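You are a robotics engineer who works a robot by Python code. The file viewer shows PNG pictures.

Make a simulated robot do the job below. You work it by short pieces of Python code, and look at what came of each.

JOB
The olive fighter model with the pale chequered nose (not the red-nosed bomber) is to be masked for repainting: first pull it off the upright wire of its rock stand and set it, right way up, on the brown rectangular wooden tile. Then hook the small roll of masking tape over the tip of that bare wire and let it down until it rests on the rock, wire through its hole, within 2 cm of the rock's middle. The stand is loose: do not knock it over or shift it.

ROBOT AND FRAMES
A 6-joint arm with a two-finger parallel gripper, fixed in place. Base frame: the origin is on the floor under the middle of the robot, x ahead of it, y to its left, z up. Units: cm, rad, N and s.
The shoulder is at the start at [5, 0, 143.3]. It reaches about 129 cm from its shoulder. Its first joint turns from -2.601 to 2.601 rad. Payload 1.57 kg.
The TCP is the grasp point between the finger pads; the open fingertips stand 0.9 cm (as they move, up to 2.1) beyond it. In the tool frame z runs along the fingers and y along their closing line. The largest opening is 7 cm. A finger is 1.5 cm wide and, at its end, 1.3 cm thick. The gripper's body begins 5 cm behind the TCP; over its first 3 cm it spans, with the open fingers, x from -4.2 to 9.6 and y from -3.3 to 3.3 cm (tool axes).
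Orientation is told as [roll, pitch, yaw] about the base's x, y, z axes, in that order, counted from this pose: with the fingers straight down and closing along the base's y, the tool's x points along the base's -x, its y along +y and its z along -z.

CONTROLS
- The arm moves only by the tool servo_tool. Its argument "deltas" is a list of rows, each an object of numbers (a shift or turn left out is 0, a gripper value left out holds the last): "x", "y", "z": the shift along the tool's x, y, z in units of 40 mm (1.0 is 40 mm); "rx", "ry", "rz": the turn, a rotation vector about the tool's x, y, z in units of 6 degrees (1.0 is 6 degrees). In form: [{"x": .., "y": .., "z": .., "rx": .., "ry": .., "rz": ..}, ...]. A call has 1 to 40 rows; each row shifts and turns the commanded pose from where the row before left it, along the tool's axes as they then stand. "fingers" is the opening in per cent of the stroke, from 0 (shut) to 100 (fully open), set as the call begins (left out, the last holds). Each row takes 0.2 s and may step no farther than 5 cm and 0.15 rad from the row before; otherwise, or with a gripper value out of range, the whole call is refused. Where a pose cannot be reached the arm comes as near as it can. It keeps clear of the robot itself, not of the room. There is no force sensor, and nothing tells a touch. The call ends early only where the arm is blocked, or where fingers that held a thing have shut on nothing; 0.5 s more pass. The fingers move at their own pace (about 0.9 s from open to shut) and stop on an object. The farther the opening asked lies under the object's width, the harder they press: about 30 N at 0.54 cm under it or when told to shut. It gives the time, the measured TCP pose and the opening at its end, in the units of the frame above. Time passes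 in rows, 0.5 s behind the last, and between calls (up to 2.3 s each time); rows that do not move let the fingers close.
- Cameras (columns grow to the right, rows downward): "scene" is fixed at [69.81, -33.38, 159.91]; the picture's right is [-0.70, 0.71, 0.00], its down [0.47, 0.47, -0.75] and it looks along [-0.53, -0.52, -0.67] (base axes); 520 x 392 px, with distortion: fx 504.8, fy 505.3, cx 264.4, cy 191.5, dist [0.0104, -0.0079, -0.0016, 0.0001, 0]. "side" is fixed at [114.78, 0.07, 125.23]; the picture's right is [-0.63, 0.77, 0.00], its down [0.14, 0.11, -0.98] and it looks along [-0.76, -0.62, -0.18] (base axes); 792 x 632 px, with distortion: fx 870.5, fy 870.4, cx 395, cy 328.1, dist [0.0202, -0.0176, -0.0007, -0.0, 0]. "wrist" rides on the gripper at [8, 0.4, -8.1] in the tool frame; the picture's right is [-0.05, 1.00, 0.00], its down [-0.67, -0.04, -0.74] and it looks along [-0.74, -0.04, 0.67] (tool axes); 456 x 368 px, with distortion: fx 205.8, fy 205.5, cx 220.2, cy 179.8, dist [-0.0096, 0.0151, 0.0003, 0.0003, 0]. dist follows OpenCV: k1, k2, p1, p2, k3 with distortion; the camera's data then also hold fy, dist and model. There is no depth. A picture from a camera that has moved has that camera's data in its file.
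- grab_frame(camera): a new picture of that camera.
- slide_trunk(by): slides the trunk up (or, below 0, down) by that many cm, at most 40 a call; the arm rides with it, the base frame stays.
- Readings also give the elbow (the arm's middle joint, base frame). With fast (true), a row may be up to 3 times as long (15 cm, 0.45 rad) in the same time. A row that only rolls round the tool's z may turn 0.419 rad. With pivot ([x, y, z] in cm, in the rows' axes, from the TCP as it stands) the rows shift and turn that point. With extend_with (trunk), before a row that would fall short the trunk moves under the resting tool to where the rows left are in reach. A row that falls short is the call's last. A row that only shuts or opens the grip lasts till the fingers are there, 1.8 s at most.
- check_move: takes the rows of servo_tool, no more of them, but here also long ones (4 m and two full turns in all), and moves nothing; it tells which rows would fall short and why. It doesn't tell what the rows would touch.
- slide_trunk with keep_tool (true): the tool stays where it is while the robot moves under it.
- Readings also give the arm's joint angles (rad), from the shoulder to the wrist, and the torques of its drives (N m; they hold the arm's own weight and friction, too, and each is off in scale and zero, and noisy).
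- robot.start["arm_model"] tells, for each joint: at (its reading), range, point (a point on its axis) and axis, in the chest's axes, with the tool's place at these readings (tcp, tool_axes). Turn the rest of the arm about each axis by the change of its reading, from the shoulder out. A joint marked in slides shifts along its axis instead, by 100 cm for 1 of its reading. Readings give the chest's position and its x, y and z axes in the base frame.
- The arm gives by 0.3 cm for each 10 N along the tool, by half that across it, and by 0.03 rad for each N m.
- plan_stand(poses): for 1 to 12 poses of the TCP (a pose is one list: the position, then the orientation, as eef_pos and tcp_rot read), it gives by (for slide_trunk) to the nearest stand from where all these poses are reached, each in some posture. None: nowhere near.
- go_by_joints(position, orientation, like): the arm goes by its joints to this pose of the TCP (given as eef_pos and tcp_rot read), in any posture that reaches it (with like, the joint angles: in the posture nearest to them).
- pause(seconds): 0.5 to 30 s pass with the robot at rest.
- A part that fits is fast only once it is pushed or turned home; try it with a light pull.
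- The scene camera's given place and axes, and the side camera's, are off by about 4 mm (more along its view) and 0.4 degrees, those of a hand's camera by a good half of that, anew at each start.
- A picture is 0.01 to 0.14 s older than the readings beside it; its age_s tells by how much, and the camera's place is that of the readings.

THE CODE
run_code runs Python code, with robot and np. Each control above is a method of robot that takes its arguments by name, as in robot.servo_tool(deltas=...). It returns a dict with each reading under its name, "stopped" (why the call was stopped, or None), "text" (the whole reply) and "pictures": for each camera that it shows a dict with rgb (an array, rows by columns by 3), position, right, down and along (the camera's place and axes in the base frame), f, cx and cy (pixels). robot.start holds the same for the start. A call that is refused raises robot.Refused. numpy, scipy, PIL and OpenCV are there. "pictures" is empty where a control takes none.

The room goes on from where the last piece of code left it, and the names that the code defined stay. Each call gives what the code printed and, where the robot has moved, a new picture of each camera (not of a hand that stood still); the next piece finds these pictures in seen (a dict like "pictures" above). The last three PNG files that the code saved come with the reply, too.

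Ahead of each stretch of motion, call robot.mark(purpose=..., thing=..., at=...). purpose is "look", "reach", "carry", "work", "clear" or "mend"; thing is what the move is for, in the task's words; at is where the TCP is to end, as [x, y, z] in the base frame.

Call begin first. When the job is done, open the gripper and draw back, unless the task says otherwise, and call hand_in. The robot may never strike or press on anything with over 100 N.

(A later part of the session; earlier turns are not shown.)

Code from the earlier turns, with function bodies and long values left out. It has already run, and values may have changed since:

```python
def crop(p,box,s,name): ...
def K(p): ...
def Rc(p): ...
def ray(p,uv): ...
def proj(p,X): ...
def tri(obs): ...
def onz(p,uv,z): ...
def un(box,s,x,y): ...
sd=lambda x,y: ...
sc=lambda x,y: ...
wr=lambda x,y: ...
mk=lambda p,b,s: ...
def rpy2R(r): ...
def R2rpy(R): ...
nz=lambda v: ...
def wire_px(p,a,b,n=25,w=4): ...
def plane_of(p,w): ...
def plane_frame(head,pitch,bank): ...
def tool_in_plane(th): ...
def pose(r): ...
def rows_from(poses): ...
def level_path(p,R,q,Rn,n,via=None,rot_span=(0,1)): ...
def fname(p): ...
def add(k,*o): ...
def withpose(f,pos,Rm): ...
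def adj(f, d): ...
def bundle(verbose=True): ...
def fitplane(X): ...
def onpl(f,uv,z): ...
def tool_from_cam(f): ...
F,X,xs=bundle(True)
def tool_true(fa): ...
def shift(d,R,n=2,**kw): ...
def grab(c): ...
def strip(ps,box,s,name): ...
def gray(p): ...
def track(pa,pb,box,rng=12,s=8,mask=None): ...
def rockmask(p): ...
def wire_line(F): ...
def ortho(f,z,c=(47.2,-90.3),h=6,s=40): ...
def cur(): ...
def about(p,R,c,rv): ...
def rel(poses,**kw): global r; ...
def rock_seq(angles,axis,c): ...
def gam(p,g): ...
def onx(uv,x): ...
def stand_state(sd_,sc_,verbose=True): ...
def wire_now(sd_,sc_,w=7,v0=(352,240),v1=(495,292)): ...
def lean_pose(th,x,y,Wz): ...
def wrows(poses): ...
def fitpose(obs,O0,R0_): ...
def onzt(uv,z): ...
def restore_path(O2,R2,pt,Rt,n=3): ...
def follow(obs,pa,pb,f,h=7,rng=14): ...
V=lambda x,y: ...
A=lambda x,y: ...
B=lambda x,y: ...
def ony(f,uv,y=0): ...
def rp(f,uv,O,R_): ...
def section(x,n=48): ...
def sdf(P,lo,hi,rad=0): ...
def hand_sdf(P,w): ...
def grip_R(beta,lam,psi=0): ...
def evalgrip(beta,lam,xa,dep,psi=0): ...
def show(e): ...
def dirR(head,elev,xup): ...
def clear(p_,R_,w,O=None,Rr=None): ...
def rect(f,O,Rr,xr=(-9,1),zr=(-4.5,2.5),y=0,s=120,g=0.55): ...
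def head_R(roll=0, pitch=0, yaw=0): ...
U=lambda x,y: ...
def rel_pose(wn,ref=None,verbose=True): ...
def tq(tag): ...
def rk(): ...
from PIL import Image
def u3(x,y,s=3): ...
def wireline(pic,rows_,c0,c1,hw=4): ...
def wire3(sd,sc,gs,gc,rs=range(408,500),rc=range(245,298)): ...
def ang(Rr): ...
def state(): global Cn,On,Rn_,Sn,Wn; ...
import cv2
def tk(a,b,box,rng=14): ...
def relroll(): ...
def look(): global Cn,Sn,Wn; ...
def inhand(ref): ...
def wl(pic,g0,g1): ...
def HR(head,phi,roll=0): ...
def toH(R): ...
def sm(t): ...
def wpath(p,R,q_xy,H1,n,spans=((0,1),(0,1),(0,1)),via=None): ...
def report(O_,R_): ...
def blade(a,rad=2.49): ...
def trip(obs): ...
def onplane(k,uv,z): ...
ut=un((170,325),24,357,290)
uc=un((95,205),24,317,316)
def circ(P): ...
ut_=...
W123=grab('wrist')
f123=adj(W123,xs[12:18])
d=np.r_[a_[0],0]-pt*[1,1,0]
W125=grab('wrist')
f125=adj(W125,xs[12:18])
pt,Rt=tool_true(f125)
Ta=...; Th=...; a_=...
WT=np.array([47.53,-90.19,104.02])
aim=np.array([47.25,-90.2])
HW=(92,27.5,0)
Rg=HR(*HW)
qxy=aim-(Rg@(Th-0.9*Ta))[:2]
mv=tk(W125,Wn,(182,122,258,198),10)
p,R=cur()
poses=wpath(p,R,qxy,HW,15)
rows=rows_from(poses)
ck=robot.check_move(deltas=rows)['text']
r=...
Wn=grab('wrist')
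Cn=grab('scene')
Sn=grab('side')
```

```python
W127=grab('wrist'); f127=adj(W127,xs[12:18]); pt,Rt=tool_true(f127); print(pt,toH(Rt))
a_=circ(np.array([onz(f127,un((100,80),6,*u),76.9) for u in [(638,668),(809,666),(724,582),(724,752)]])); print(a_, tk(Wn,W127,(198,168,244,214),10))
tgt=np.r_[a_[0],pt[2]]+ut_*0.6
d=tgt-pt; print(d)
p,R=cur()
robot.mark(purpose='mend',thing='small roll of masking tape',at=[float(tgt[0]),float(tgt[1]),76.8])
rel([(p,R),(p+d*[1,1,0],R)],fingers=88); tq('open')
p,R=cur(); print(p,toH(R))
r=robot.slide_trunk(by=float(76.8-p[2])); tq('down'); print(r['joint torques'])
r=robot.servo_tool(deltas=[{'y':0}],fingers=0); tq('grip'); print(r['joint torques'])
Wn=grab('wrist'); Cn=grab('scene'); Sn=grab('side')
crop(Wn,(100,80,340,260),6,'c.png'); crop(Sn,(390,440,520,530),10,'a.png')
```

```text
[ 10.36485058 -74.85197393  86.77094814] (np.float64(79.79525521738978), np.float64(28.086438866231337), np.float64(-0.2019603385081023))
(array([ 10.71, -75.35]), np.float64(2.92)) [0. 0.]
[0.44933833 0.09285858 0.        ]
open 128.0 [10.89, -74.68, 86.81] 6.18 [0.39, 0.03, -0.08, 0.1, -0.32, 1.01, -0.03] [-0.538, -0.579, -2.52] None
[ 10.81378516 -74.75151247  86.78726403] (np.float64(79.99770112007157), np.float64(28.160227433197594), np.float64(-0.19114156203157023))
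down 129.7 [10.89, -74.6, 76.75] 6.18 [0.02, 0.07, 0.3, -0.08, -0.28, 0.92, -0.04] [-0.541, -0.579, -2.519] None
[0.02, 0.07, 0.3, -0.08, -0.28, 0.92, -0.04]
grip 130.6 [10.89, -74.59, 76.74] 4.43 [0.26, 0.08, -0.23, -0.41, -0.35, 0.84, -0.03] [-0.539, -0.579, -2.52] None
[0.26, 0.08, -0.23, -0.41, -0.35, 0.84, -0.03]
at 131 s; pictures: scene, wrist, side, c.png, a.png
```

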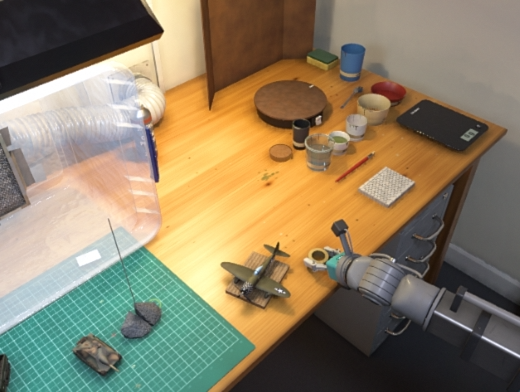

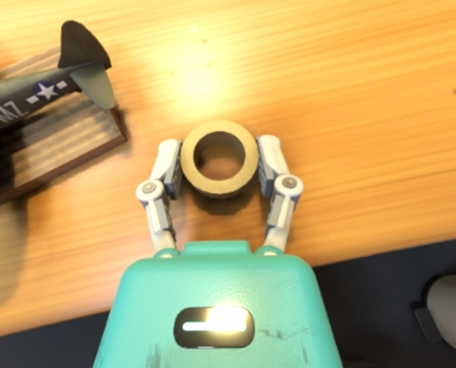

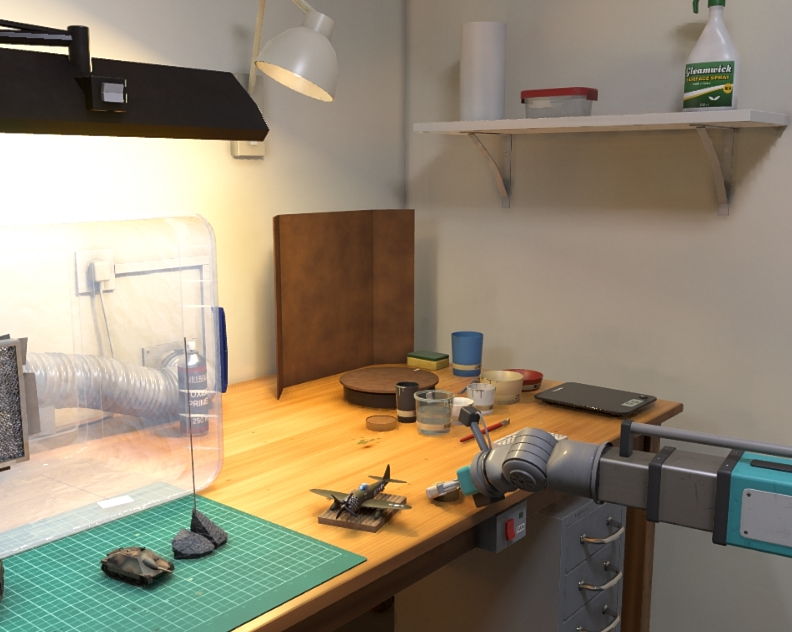

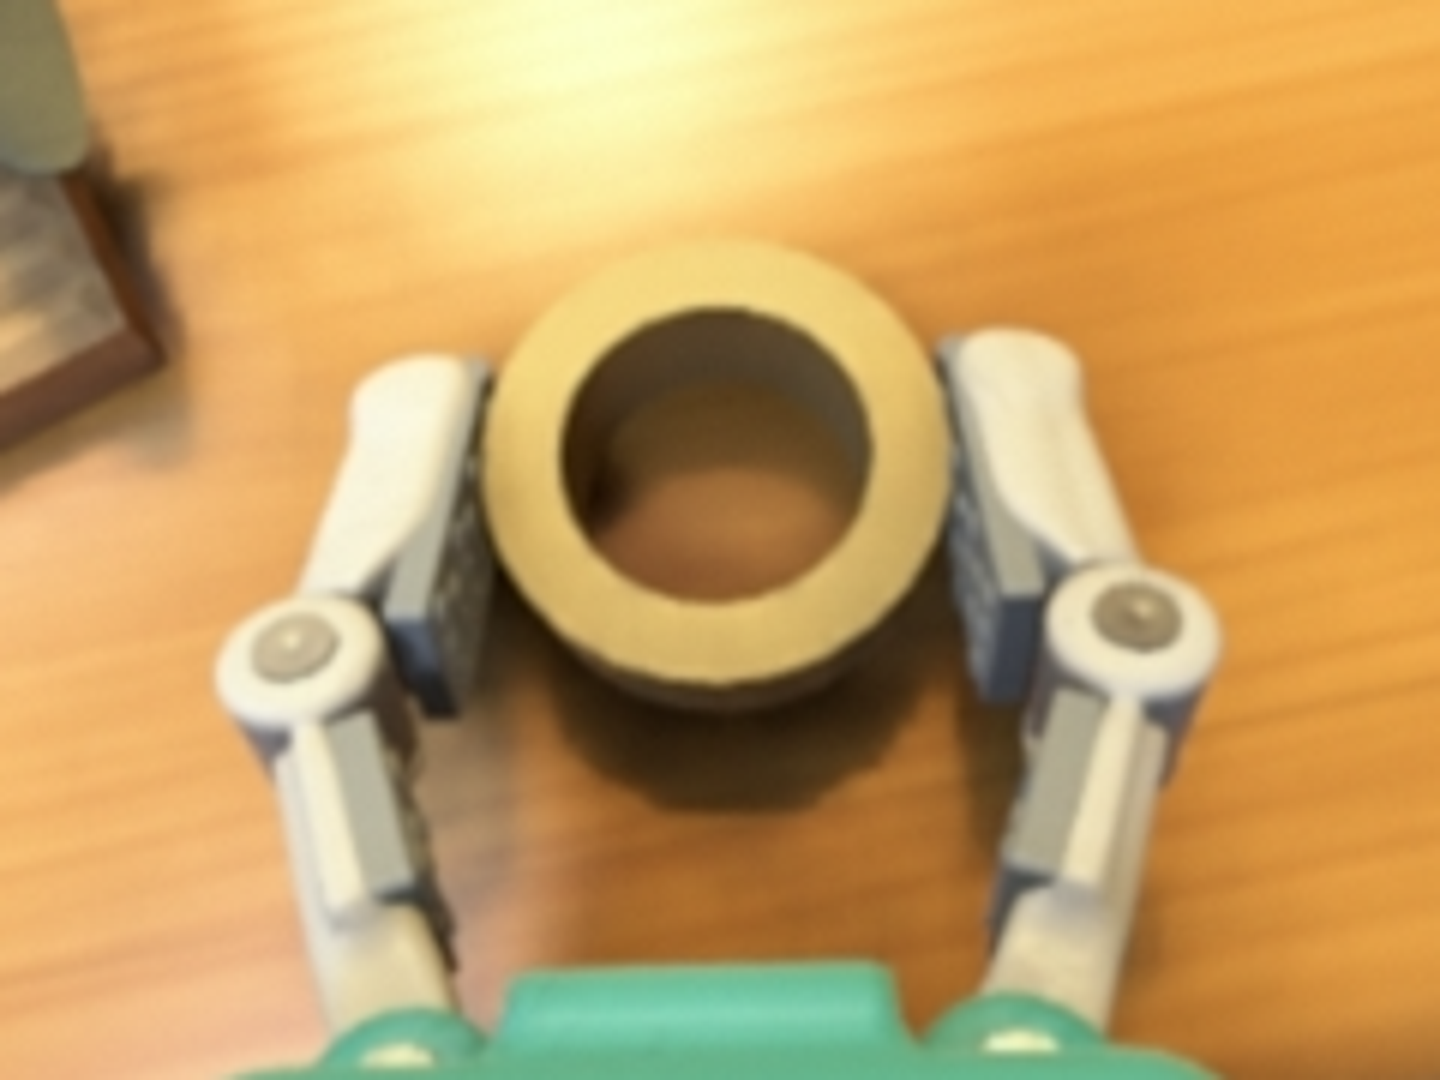

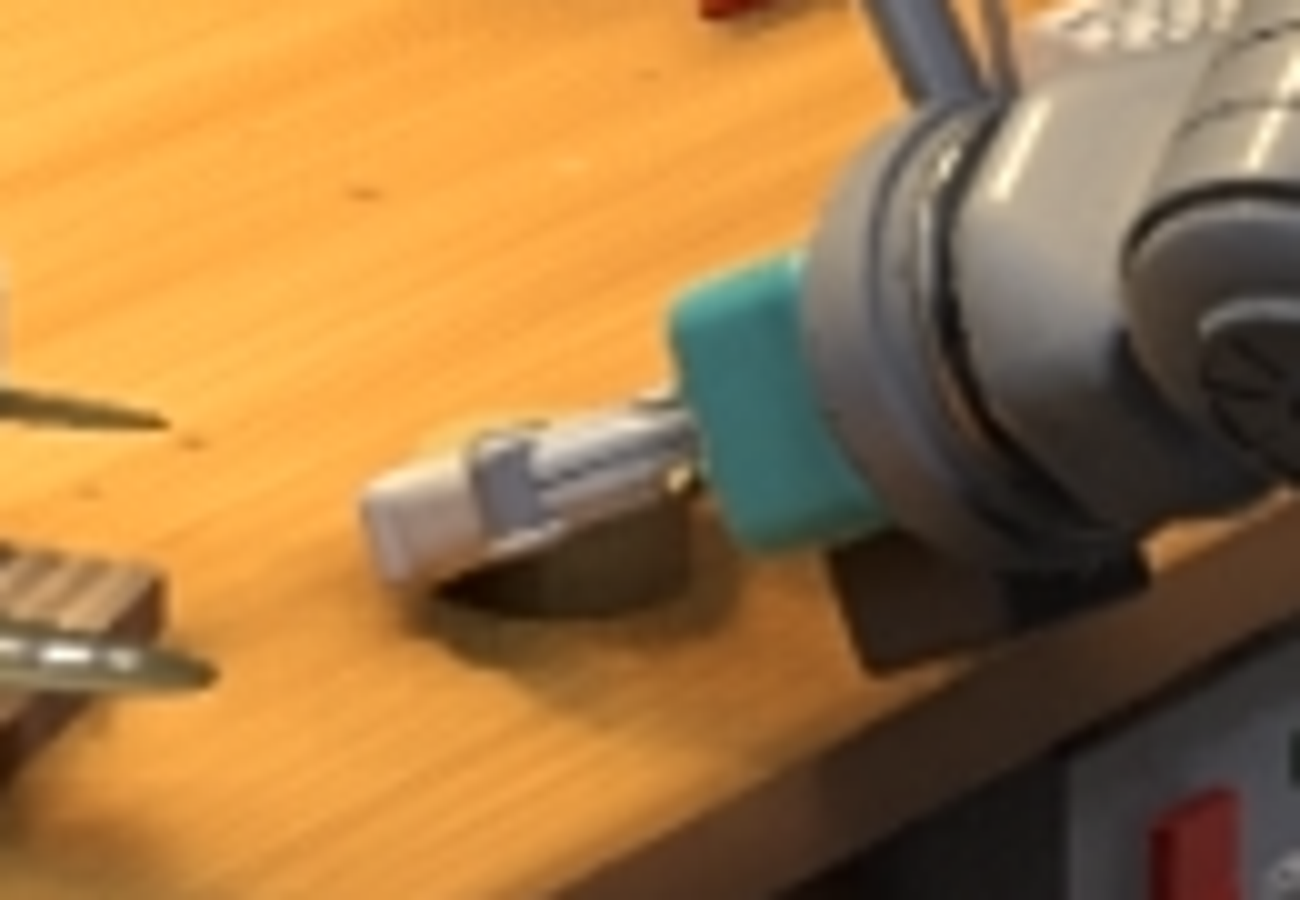

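```python
W130=Wn; W131=grab('wrist'); print('creep',tk(W130,W131,(182,120,258,198),10))
robot.mark(purpose='carry',thing='small roll of masking tape over the tip of the bare wire',at=[float(qxy[0]),float(qxy[1]),107.4])
r=robot.slide_trunk(by=1.5); tq('up')
Wn=grab('wrist'); Sn=grab('side'); print('creep',tk(W130,Wn,(182,120,258,198),10))
strip([W130,W131,Wn],(130,100,310,230),3,'c.png'); crop(Sn,(390,440,520,530),10,'a.png')
```

```text
creep [0. 0.]
up 131.5 [10.77, -74.65, 78.31] 4.43 [-0.02, 0.06, 0.12, -0.24, -0.45, 1.11, 0.03] [-0.539, -0.579, -2.52] None
creep [0. 0.]
at 132 s; pictures: scene, wrist, side, c.png, a.png
```

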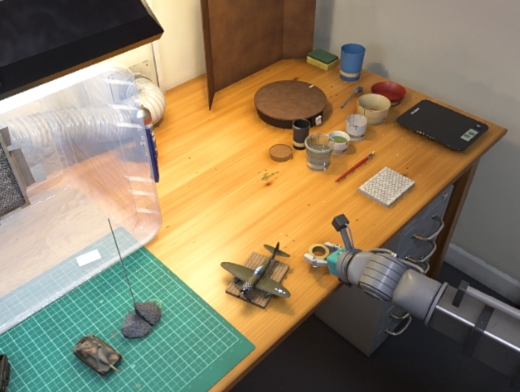

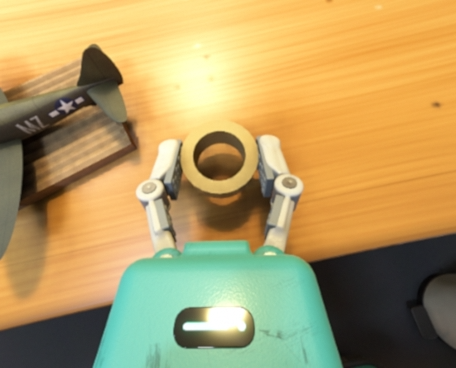

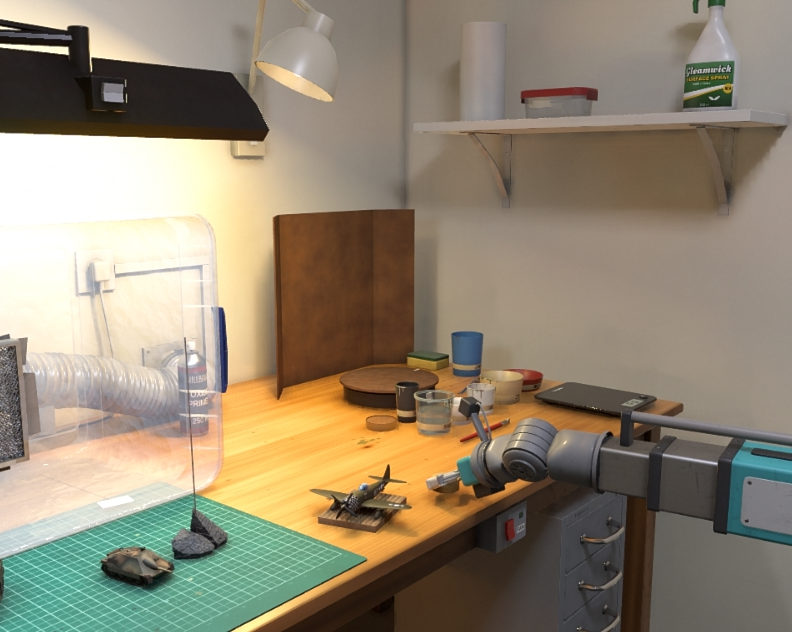

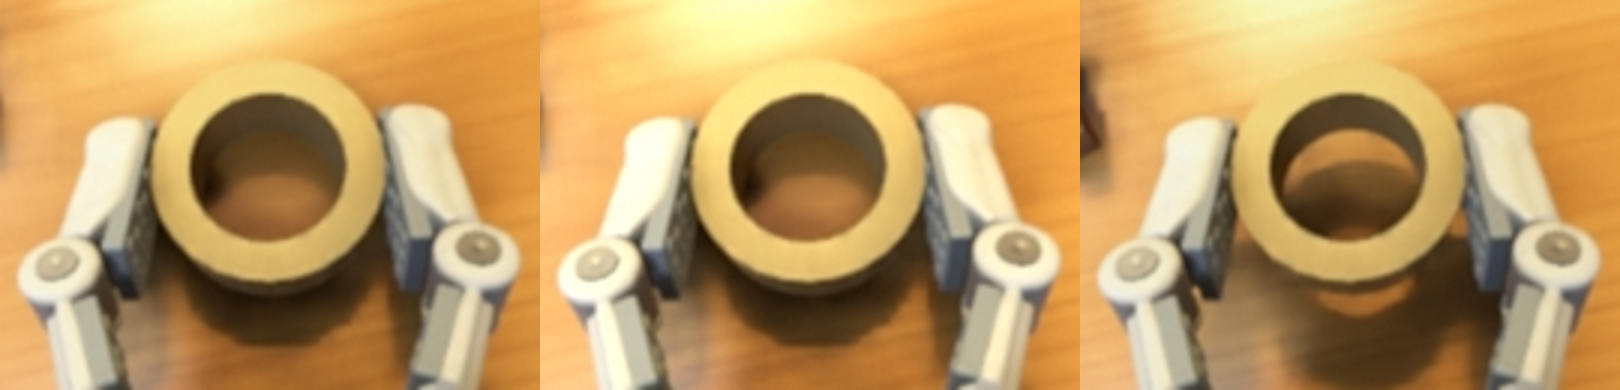

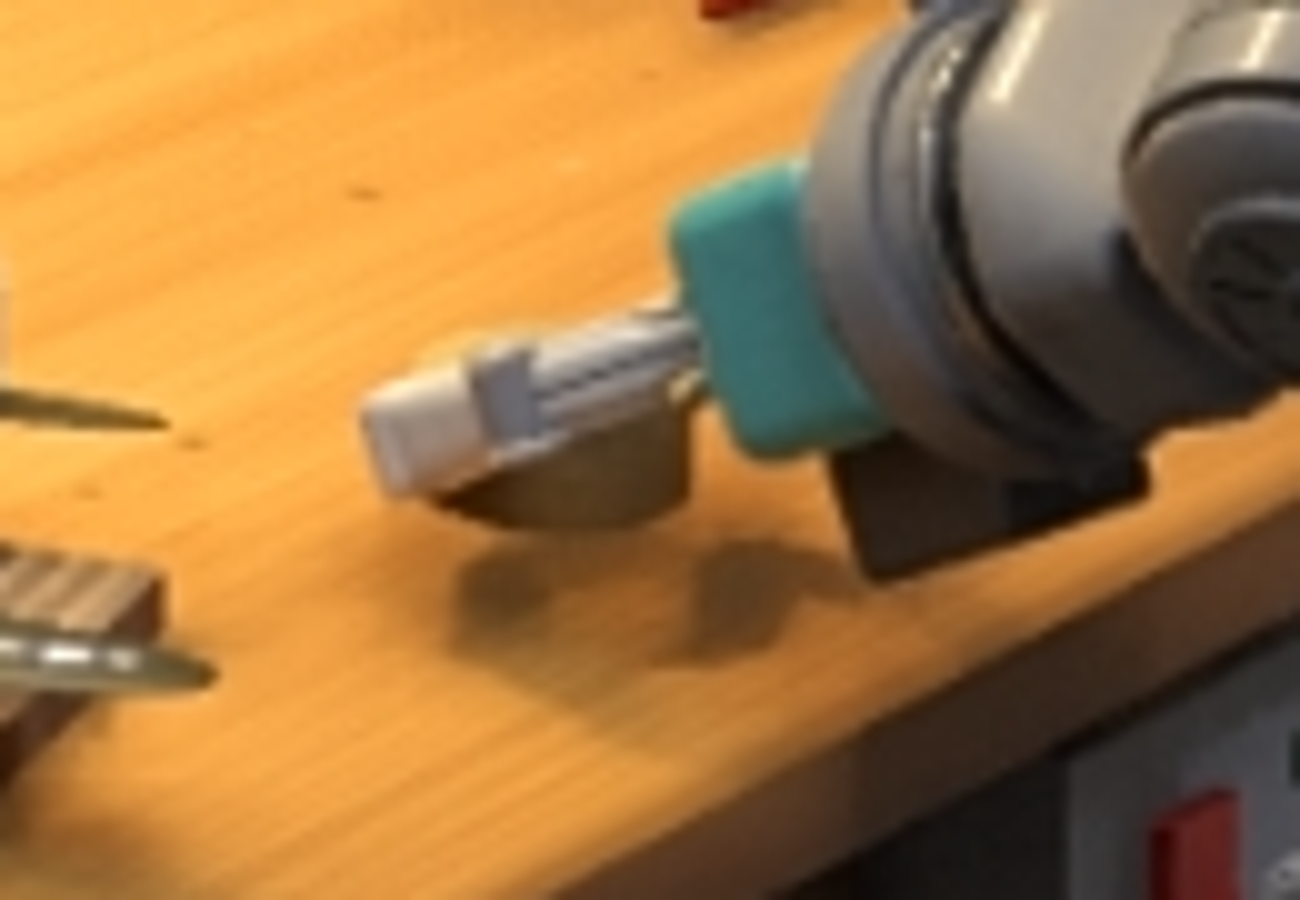

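```python
f131=adj(W131,xs[12:18]); pt,Rt=tool_true(f131)
for z in (76.9,76.8,76.7):
    a_=circ(np.array([onz(f131,un((100,80),6,*u),z) for u in [(558,457),(874,451),(717,306),(717,604)]])); print(z,a_,Rt.T@(np.r_[a_[0],z]-pt))
    if z==76.8: Th=Rt.T@(np.r_[a_[0],z]-pt); Ta=Rt.T@np.array([0,0,1.])
Wn=grab('wrist'); mv=tk(W130,Wn,(182,120,258,198),10); print('creep',mv)
assert np.abs(mv).max()<0.6
Rg=HR(*HW); qxy=aim-(Rg@(Th-0.9*Ta))[:2]
r=robot.slide_trunk(by=29.0); tq('up')
Wn=grab('wrist'); mv=tk(W130,Wn,(182,120,258,198),10); print('tape in hand px',mv)
p,R=cur()
poses=wpath(p,R,qxy,HW,15); rows=rows_from(poses); print(poses[-1][0])
if r['stopped'] is None and r['width']>4.2 and poses[-1][0][2]>107.1:
    r=robot.servo_tool(deltas=rows); tq('over wire')
Wn=grab('wrist'); Cn=grab('scene'); Sn=grab('side')
crop(Wn,(100,80,340,260),6,'c.png'); crop(Sn,(130,200,290,370),6,'a.png'); crop(Cn,(60,160,170,250),9,'b.png')
```

```text
76.9 (array([ 10.71, -75.4 ]), np.float64(2.91)) [ 0.30882903 -0.00918936  0.48035993]
76.8 (array([ 10.71, -75.44]), np.float64(2.93)) [ 0.23906116 -0.01612524  0.56211773]
76.7 (array([ 10.71, -75.47]), np.float64(2.96)) [ 0.1646695  -0.0212884   0.63518772]
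creep [0. 0.]
up 135.1 [10.82, -74.51, 107.23] 4.43 [0.27, 0.03, -0.18, -0.13, -0.4, 1.04, 0.03] [-0.538, -0.579, -2.522] None
tape in hand px [-2.25 -8.75]
[ 47.21373    -89.58343954 107.51899137]
over wire 137.9 [42.61, -87.74, 107.48] 4.43 [0.48, 0.07, -0.02, -0.05, -0.47, 0.94, -0.04] [-0.721, -0.665, -2.304] None
at 138 s; pictures: scene, wrist, side, c.png, a.png, b.png
```

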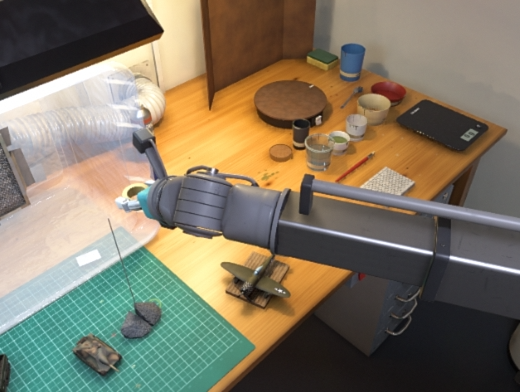

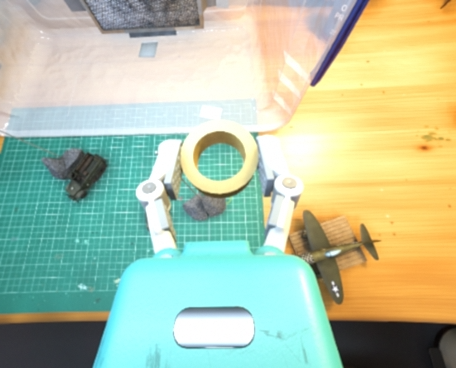

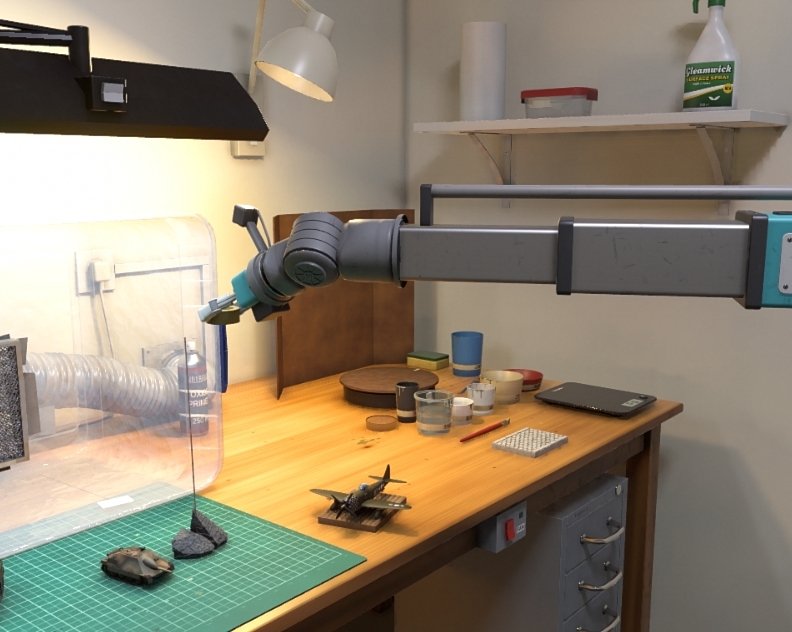

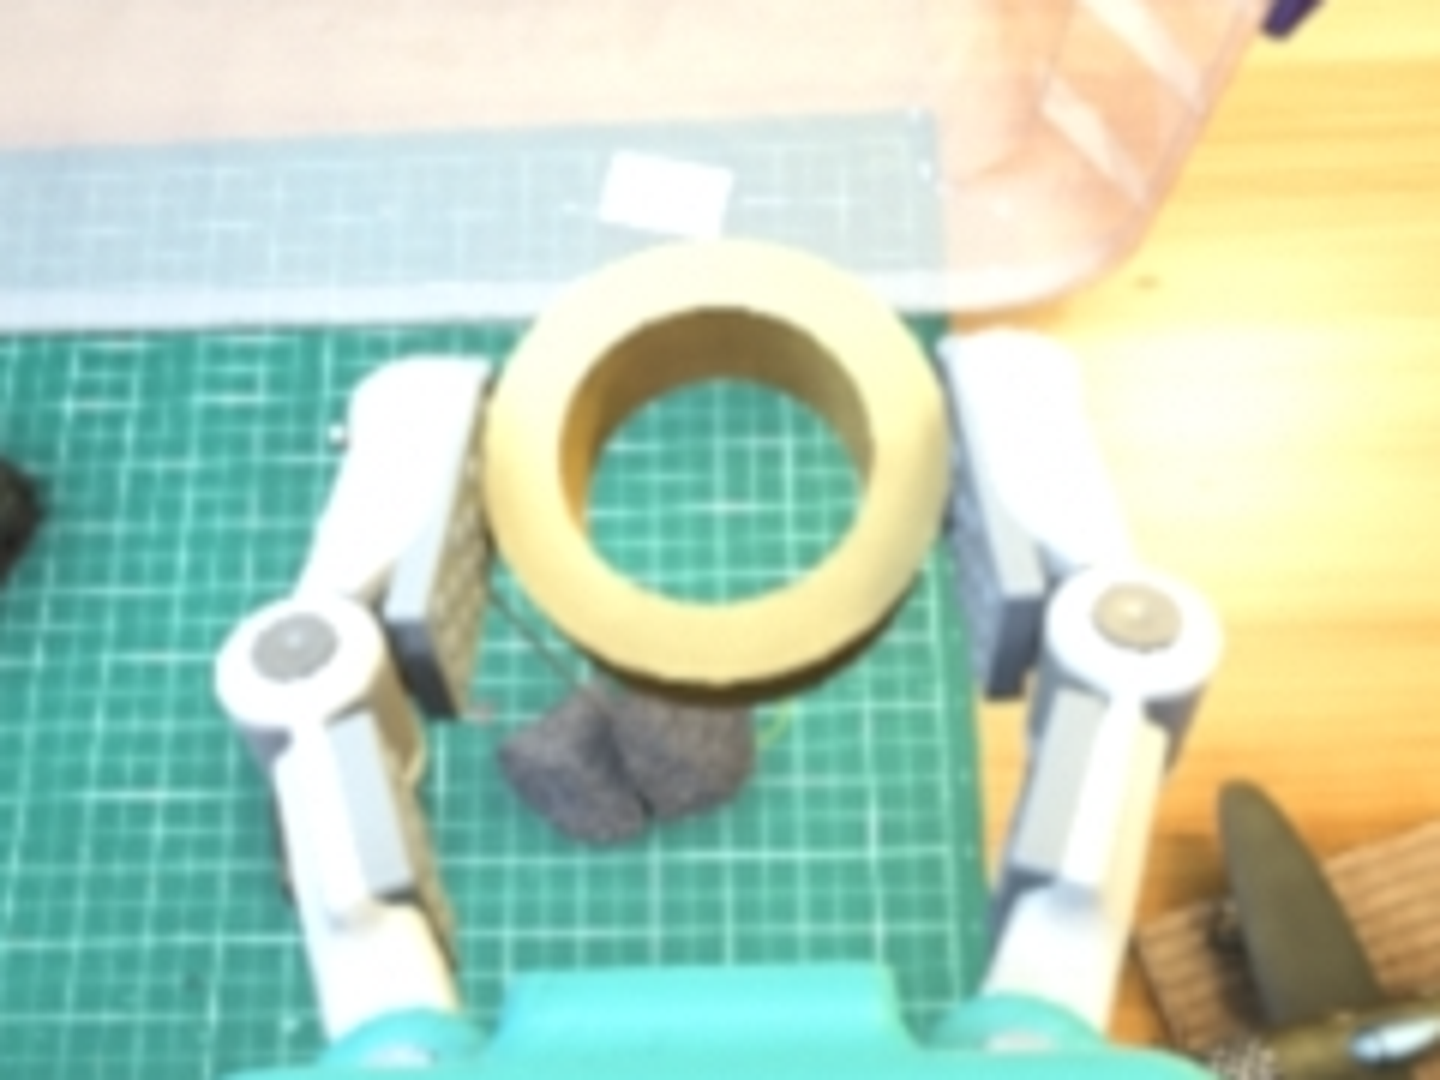

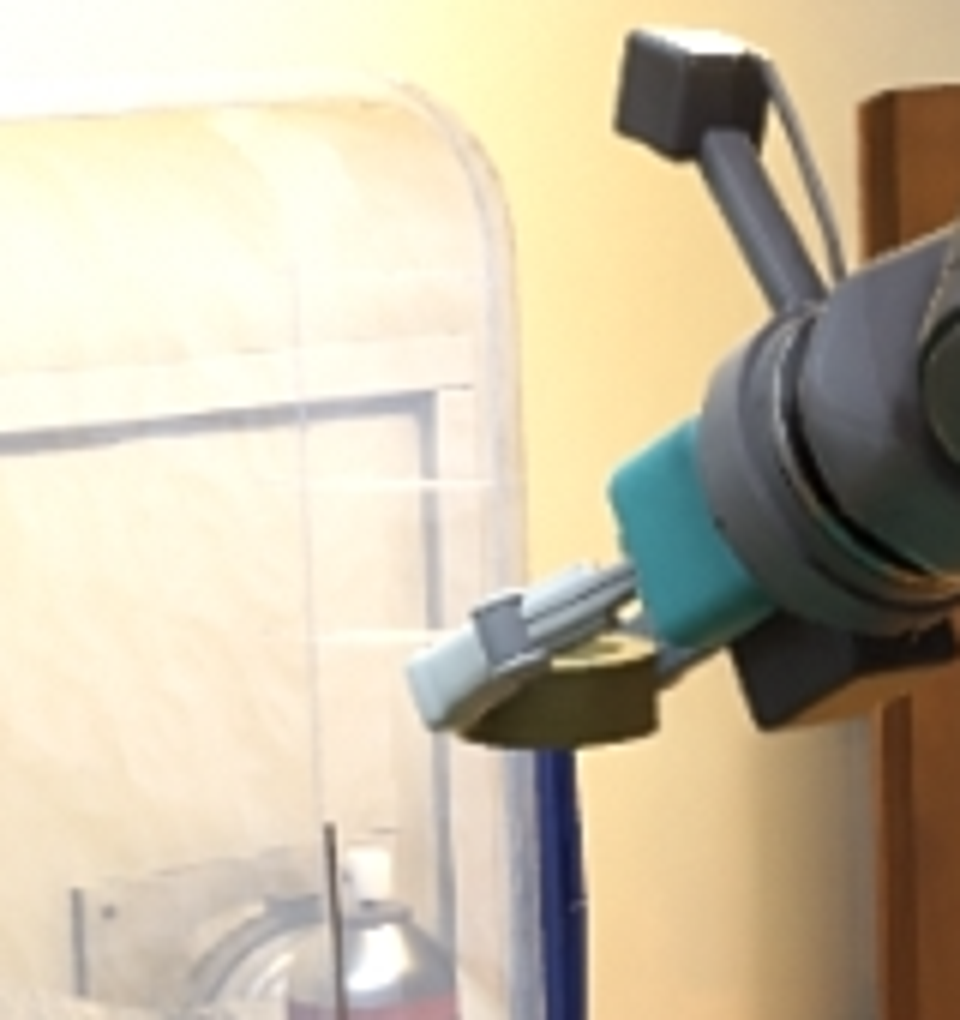

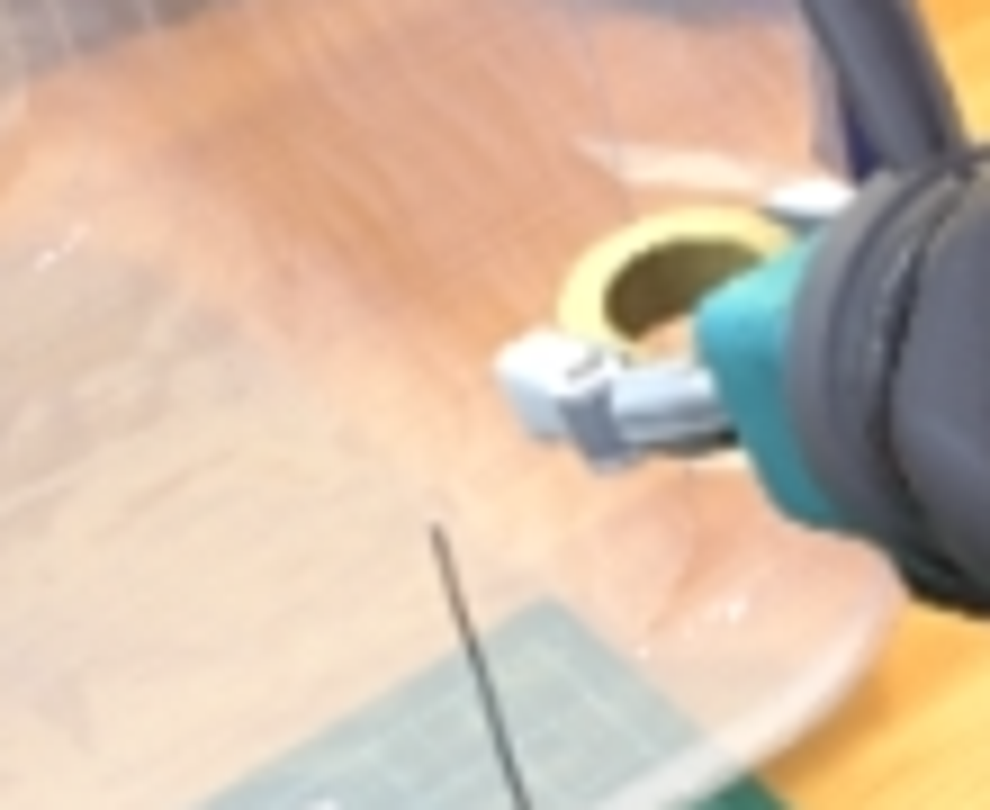

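```python
print(r['text'])
W138=grab('wrist'); S138=grab('side'); C138=grab('scene'); f138=adj(W138,xs[12:18]); pt,Rt=tool_true(f138); print(pt,toH(Rt))
print('tip predicted',(proj(f138,WT)-[100,80]+0.5)*6)
print(tri([(F['side'],ut),(F['scene'],uc),(f138,un((100,80),6,337,432))]))
def gcrop(pic,box,s,name,g=0.6):
    im=Image.fromarray((255*(pic['rgb']/255.)**g).astype(np.uint8)).crop(box); im.resize((im.width*s,im.height*s),Image.LANCZOS).save(name)
gcrop(W138,(170,170,240,230),16,'a.png'); gcrop(S138,(165,500,235,565),16,'b.png'); gcrop(C138,(112,290,172,345),18,'c.png')
```

```text
t: 137.9
eef_pos: [42.61, -87.74, 107.48]
tcp_rot: [0.006, 1.089, 1.585]
width: 4.43
joint angles: [1.086, 0.0, 0.169, 0.157, -0.721, -0.665, -2.304]
joint torques: [0.48, 0.07, -0.02, -0.05, -0.47, 0.94, -0.04]
elbow: [37.91, -62.36, 115.89]
out of reach, approached as far as the arm can: row 12 (row 12: the arm can't take that pose from this posture; short by 1.0 cm and 0.0 rad)
joints allow a turn about the tool's z of: [5.236, -0.698]
trunk travel left (down, up): [-65.6, 31.4]
chest position: [-0.06, -0.07, 115.93]
chest axes: [[1.0, 0.0, 0.0001], [0.0, 1.0, 0.0], [-0.0001, 0.0, 1.0]]
[ 42.42918679 -87.84481669 107.48812476] (np.float64(90.23008519224949), np.float64(27.759252688771276), np.float64(0.2505372876751339))
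tip predicted [[319.19264638 432.16851021]]
(array([ 47.42653702, -90.27201434, 103.93295917]), [array([0.4, 0.5]), array([ 0.2, -0.2]), array([-1.2, -0.7])])
at 138 s; pictures: a.png, b.png, c.png
```

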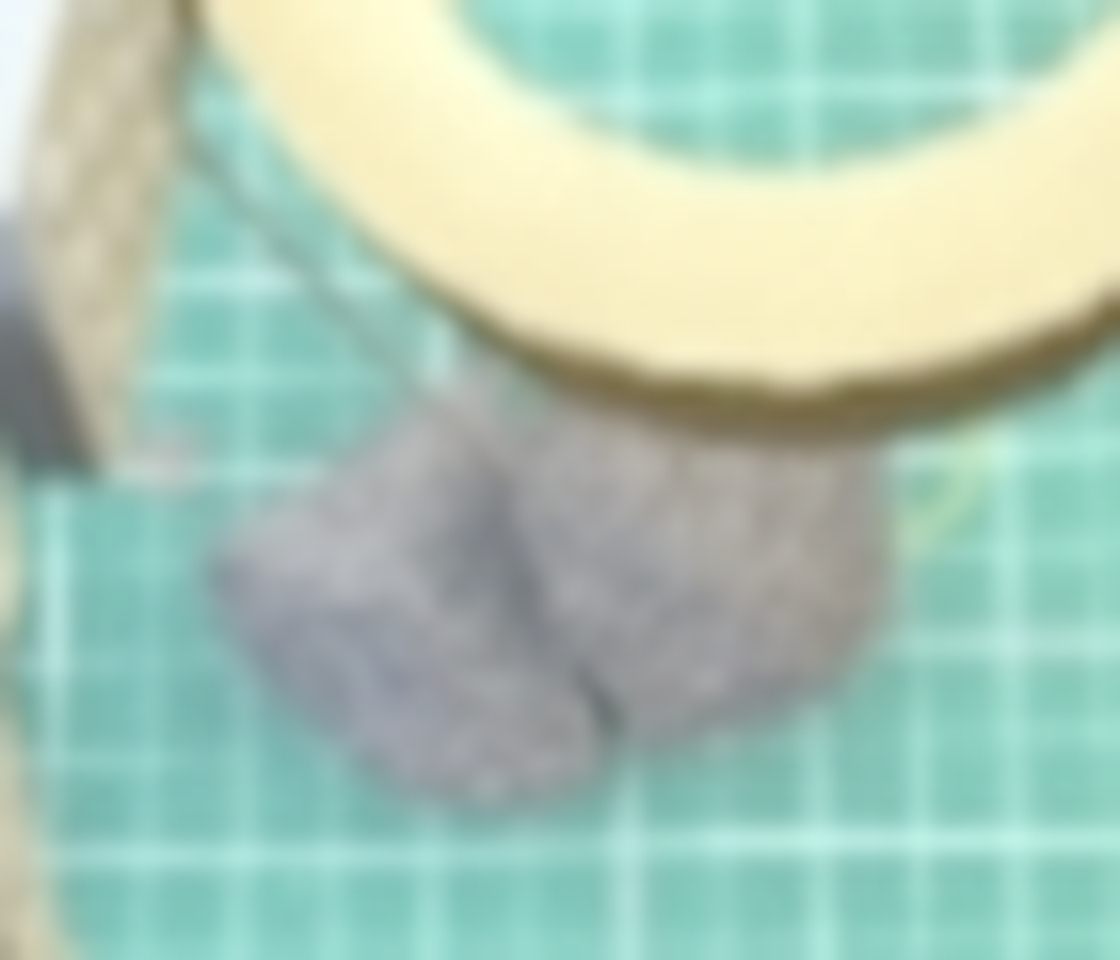

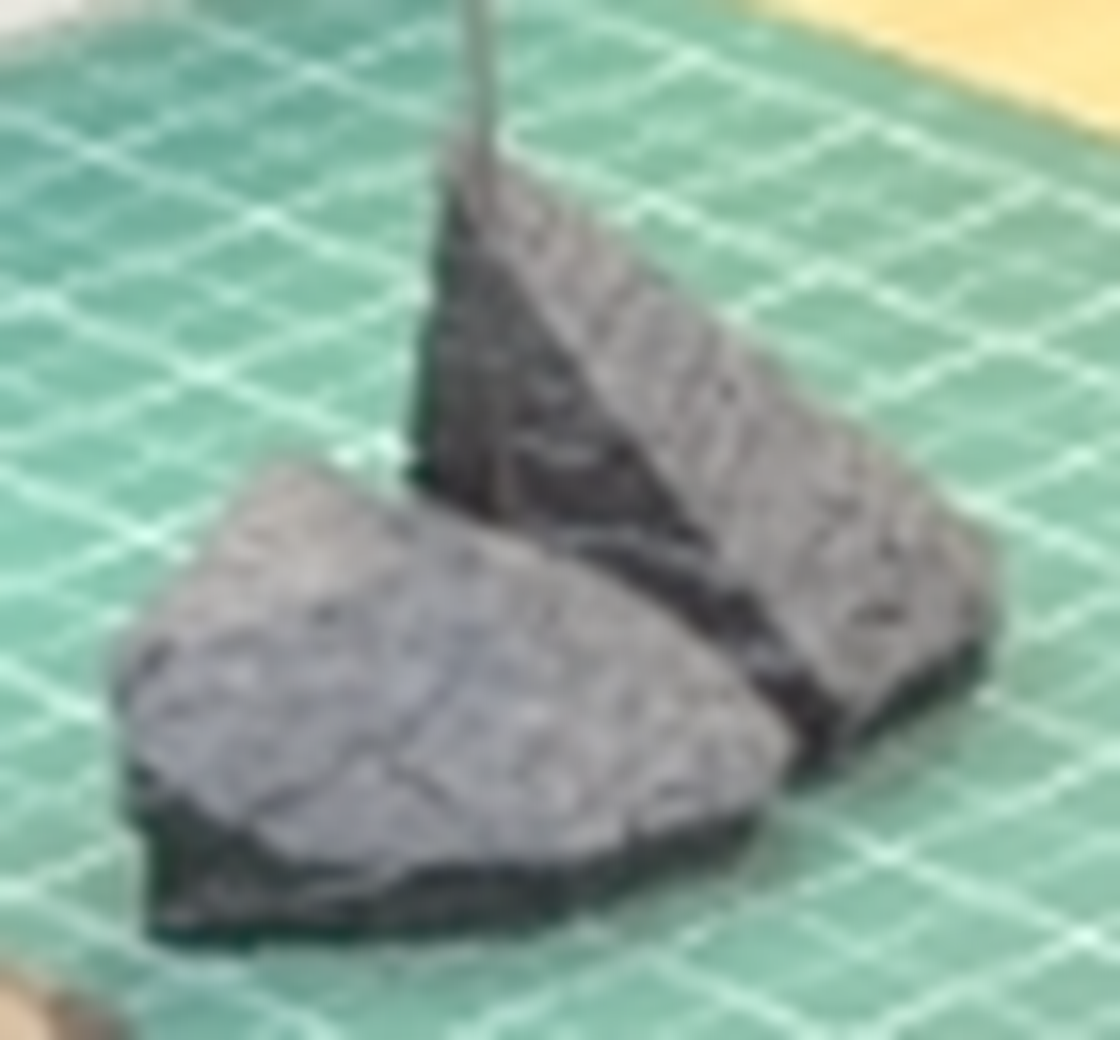

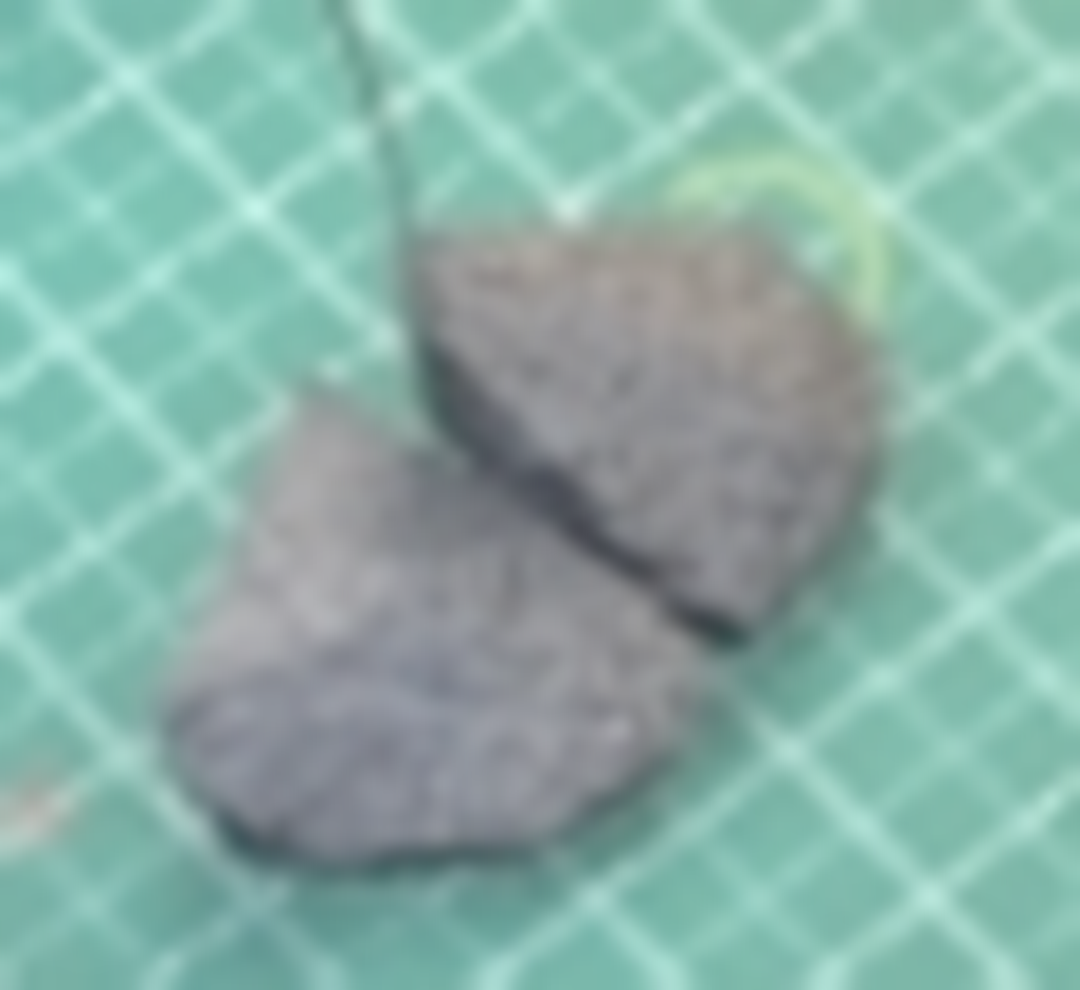

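```python
def t3(sd,sc,wr=None):
    ob=[(F['side'],un((165,500),16,*sd)),(F['scene'],un((112,290),18,*sc))]
    if wr: ob.append((f138,un((170,170),16,*wr)))
    X_,e=tri(ob); return np.round(X_,2),np.round(np.abs(e).max(),1)
for nm,a in (('peak',((455,135),(422,240))),('lowfar',((285,455),(315,390))),('lowouter',((120,690),(165,715),(210,570))),('crack',((835,740),(745,630),(625,740))),('right',((1000,590),(885,380),(890,600))),('lowfront',((600,850),(545,840),(470,810)))):
    print(nm,t3(*a))
ol=[(480,350),(210,570),(270,700),(400,800),(520,812),(625,745),(830,690),(892,590),(880,440),(800,330),(620,300)]
P=np.array([onz(f138,un((170,170),16,*u),76.3) for u in ol]); print(np.round(P[:,:2],1).tolist())
print('bbox centre',(P.max(0)+P.min(0))/2); M=cv2.moments(P[:,:2].astype(np.float32)); print('centroid',M['m10']/M['m00'],M['m01']/M['m00'])
print('scene far right',onz(F['scene'],un((112,290),18,760,230),76.3),onz(F['scene'],un((112,290),18,760,230),77))
# wire line from three views
def pl(cam,a,b):
    o,d1=ray(cam,a); _,d2=ray(cam,b); n=np.cross(d1,d2); n/=np.linalg.norm(n); return n,n@o
co=wireline(S138,list(range(412,500)),189,194.4)
PL=[pl(F['side'],(np.polyval(co,505),505),ut),pl(F['scene'],uc,un((112,290),18,402,190)),pl(f138,un((100,80),6,337,432),un((170,170),16,400,375))]
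for z in (104,90,80.5,77):
    print(z,np.round(np.linalg.lstsq(np.array([n[:2] for n,d in PL]),np.array([d-n[2]*z for n,d in PL]),rcond=None)[0],2))
print(robot.check_move(deltas=[{'y':-0.1}])['text'])
```

```text
peak (array([ 46.94, -90.68,  80.54]), np.float64(0.4))
lowfar (array([ 48.01, -91.84,  77.75]), np.float64(0.0))
lowouter (array([ 51.25, -89.63,  77.44]), np.float64(0.8))
crack (array([ 46.02, -87.34,  75.82]), np.float64(0.5))
right (array([ 42.76, -89.12,  75.47]), np.float64(0.5))
lowfront (array([ 48.58, -86.77,  75.77]), np.float64(2.5))
[[47.9, -92.4], [51.4, -89.6], [50.6, -88.0], [48.9, -86.7], [47.4, -86.5], [46.0, -87.3], [43.4, -87.9], [42.6, -89.2], [42.7, -91.1], [43.7, -92.6], [46.1, -93.0]]
bbox centre [ 46.99259034 -89.751332    76.3       ]
centroid 46.68930525163304 -89.74001132544625
scene far right [ 42.95239715 -91.13202195  76.3       ] [ 43.18088145 -90.64754359  77.        ]
104 [ 47.45 -90.34]
90 [ 47.26 -90.2 ]
80.5 [ 47.14 -90.12]
77 [ 47.09 -90.08]
every row is in reach
at 138 s; pictures: scene, wrist, side
```

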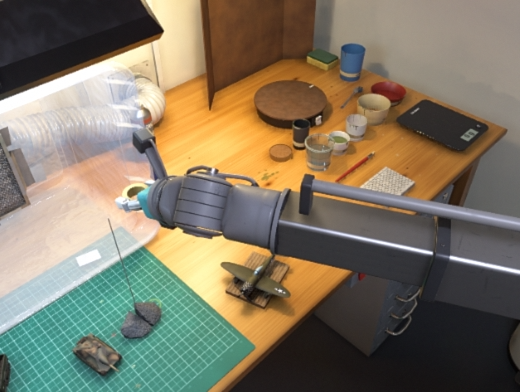

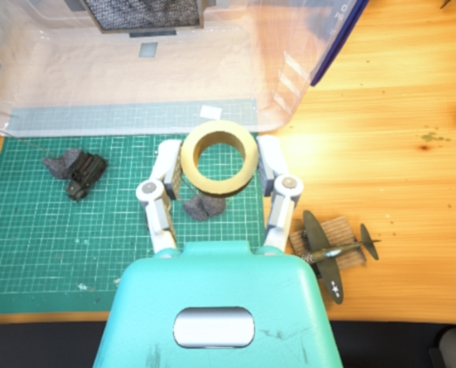

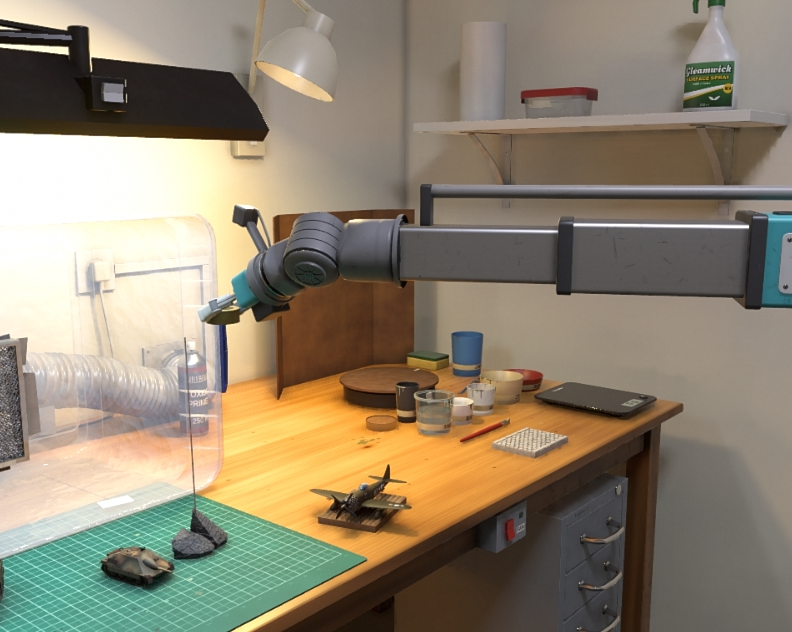

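```python
p,R=cur()
ok=[]
for dz in np.arange(-2.0,2.01,0.25):
    v=R.T@np.array([0,0,dz])/4
    if robot.check_move(deltas=[dict(x=float(v[0]),y=float(v[1]),z=float(v[2]))])['text'].startswith('every'): ok.append(dz)
print(ok); dz=(min(ok)+max(ok))/2
aim=np.array([46.92,-90.12]); H=toH(R)
qxy=aim-(R@(Th-0.9*Ta))[:2]
d=np.r_[qxy-p[:2],dz]; print(d)
rows=rows_from([(p+d*s_,R) for s_ in (0,0.3,0.65,0.9,1.0)])
ck=robot.check_move(deltas=rows)['text']; print(ck)
if ck.startswith('every'):
    robot.mark(purpose='carry',thing='small roll of masking tape over the tip of the bare wire',at=[float(qxy[0]),float(qxy[1]),107.5])
    r=robot.servo_tool(deltas=rows); tq('over wire')
Wn=grab('wrist'); Cn=grab('scene'); Sn=grab('side')
fn=adj(Wn,xs[12:18]); pt,Rt=tool_true(fn); print(pt,toH(Rt),'tape centre',pt+Rt@(Th-0.9*Ta),'axis',Rt@Ta); print('tip predicted',(proj(fn,np.array([47.44,-90.3,103.95]))-[100,80]+0.5)*6)
crop(Wn,(100,80,340,260),6,'c.png'); crop(Sn,(130,200,290,370),6,'a.png'); crop(Cn,(60,160,170,250),9,'b.png')
```

```text
[np.float64(-0.25), np.float64(0.0)]
[ 4.38424323 -1.71325727 -0.125     ]
every row is in reach
over wire 139.2 [47.09, -89.32, 107.38] 4.43 [0.37, 0.06, -0.1, -0.26, -0.63, 0.87, 0.0] [-0.759, -0.689, -2.257] None
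[ 47.0042282  -89.63069006 107.46348644] (np.float64(90.29795638884342), np.float64(27.515052615282922), np.float64(0.17372783481305826)) tape centre [ 47.02048399 -90.24779614 106.51582051] axis [0.00417862 0.00916318 0.99994929]
tip predicted [[695.39790245 551.63950125]]
at 139 s; pictures: scene, wrist, side, c.png, a.png, b.png
```

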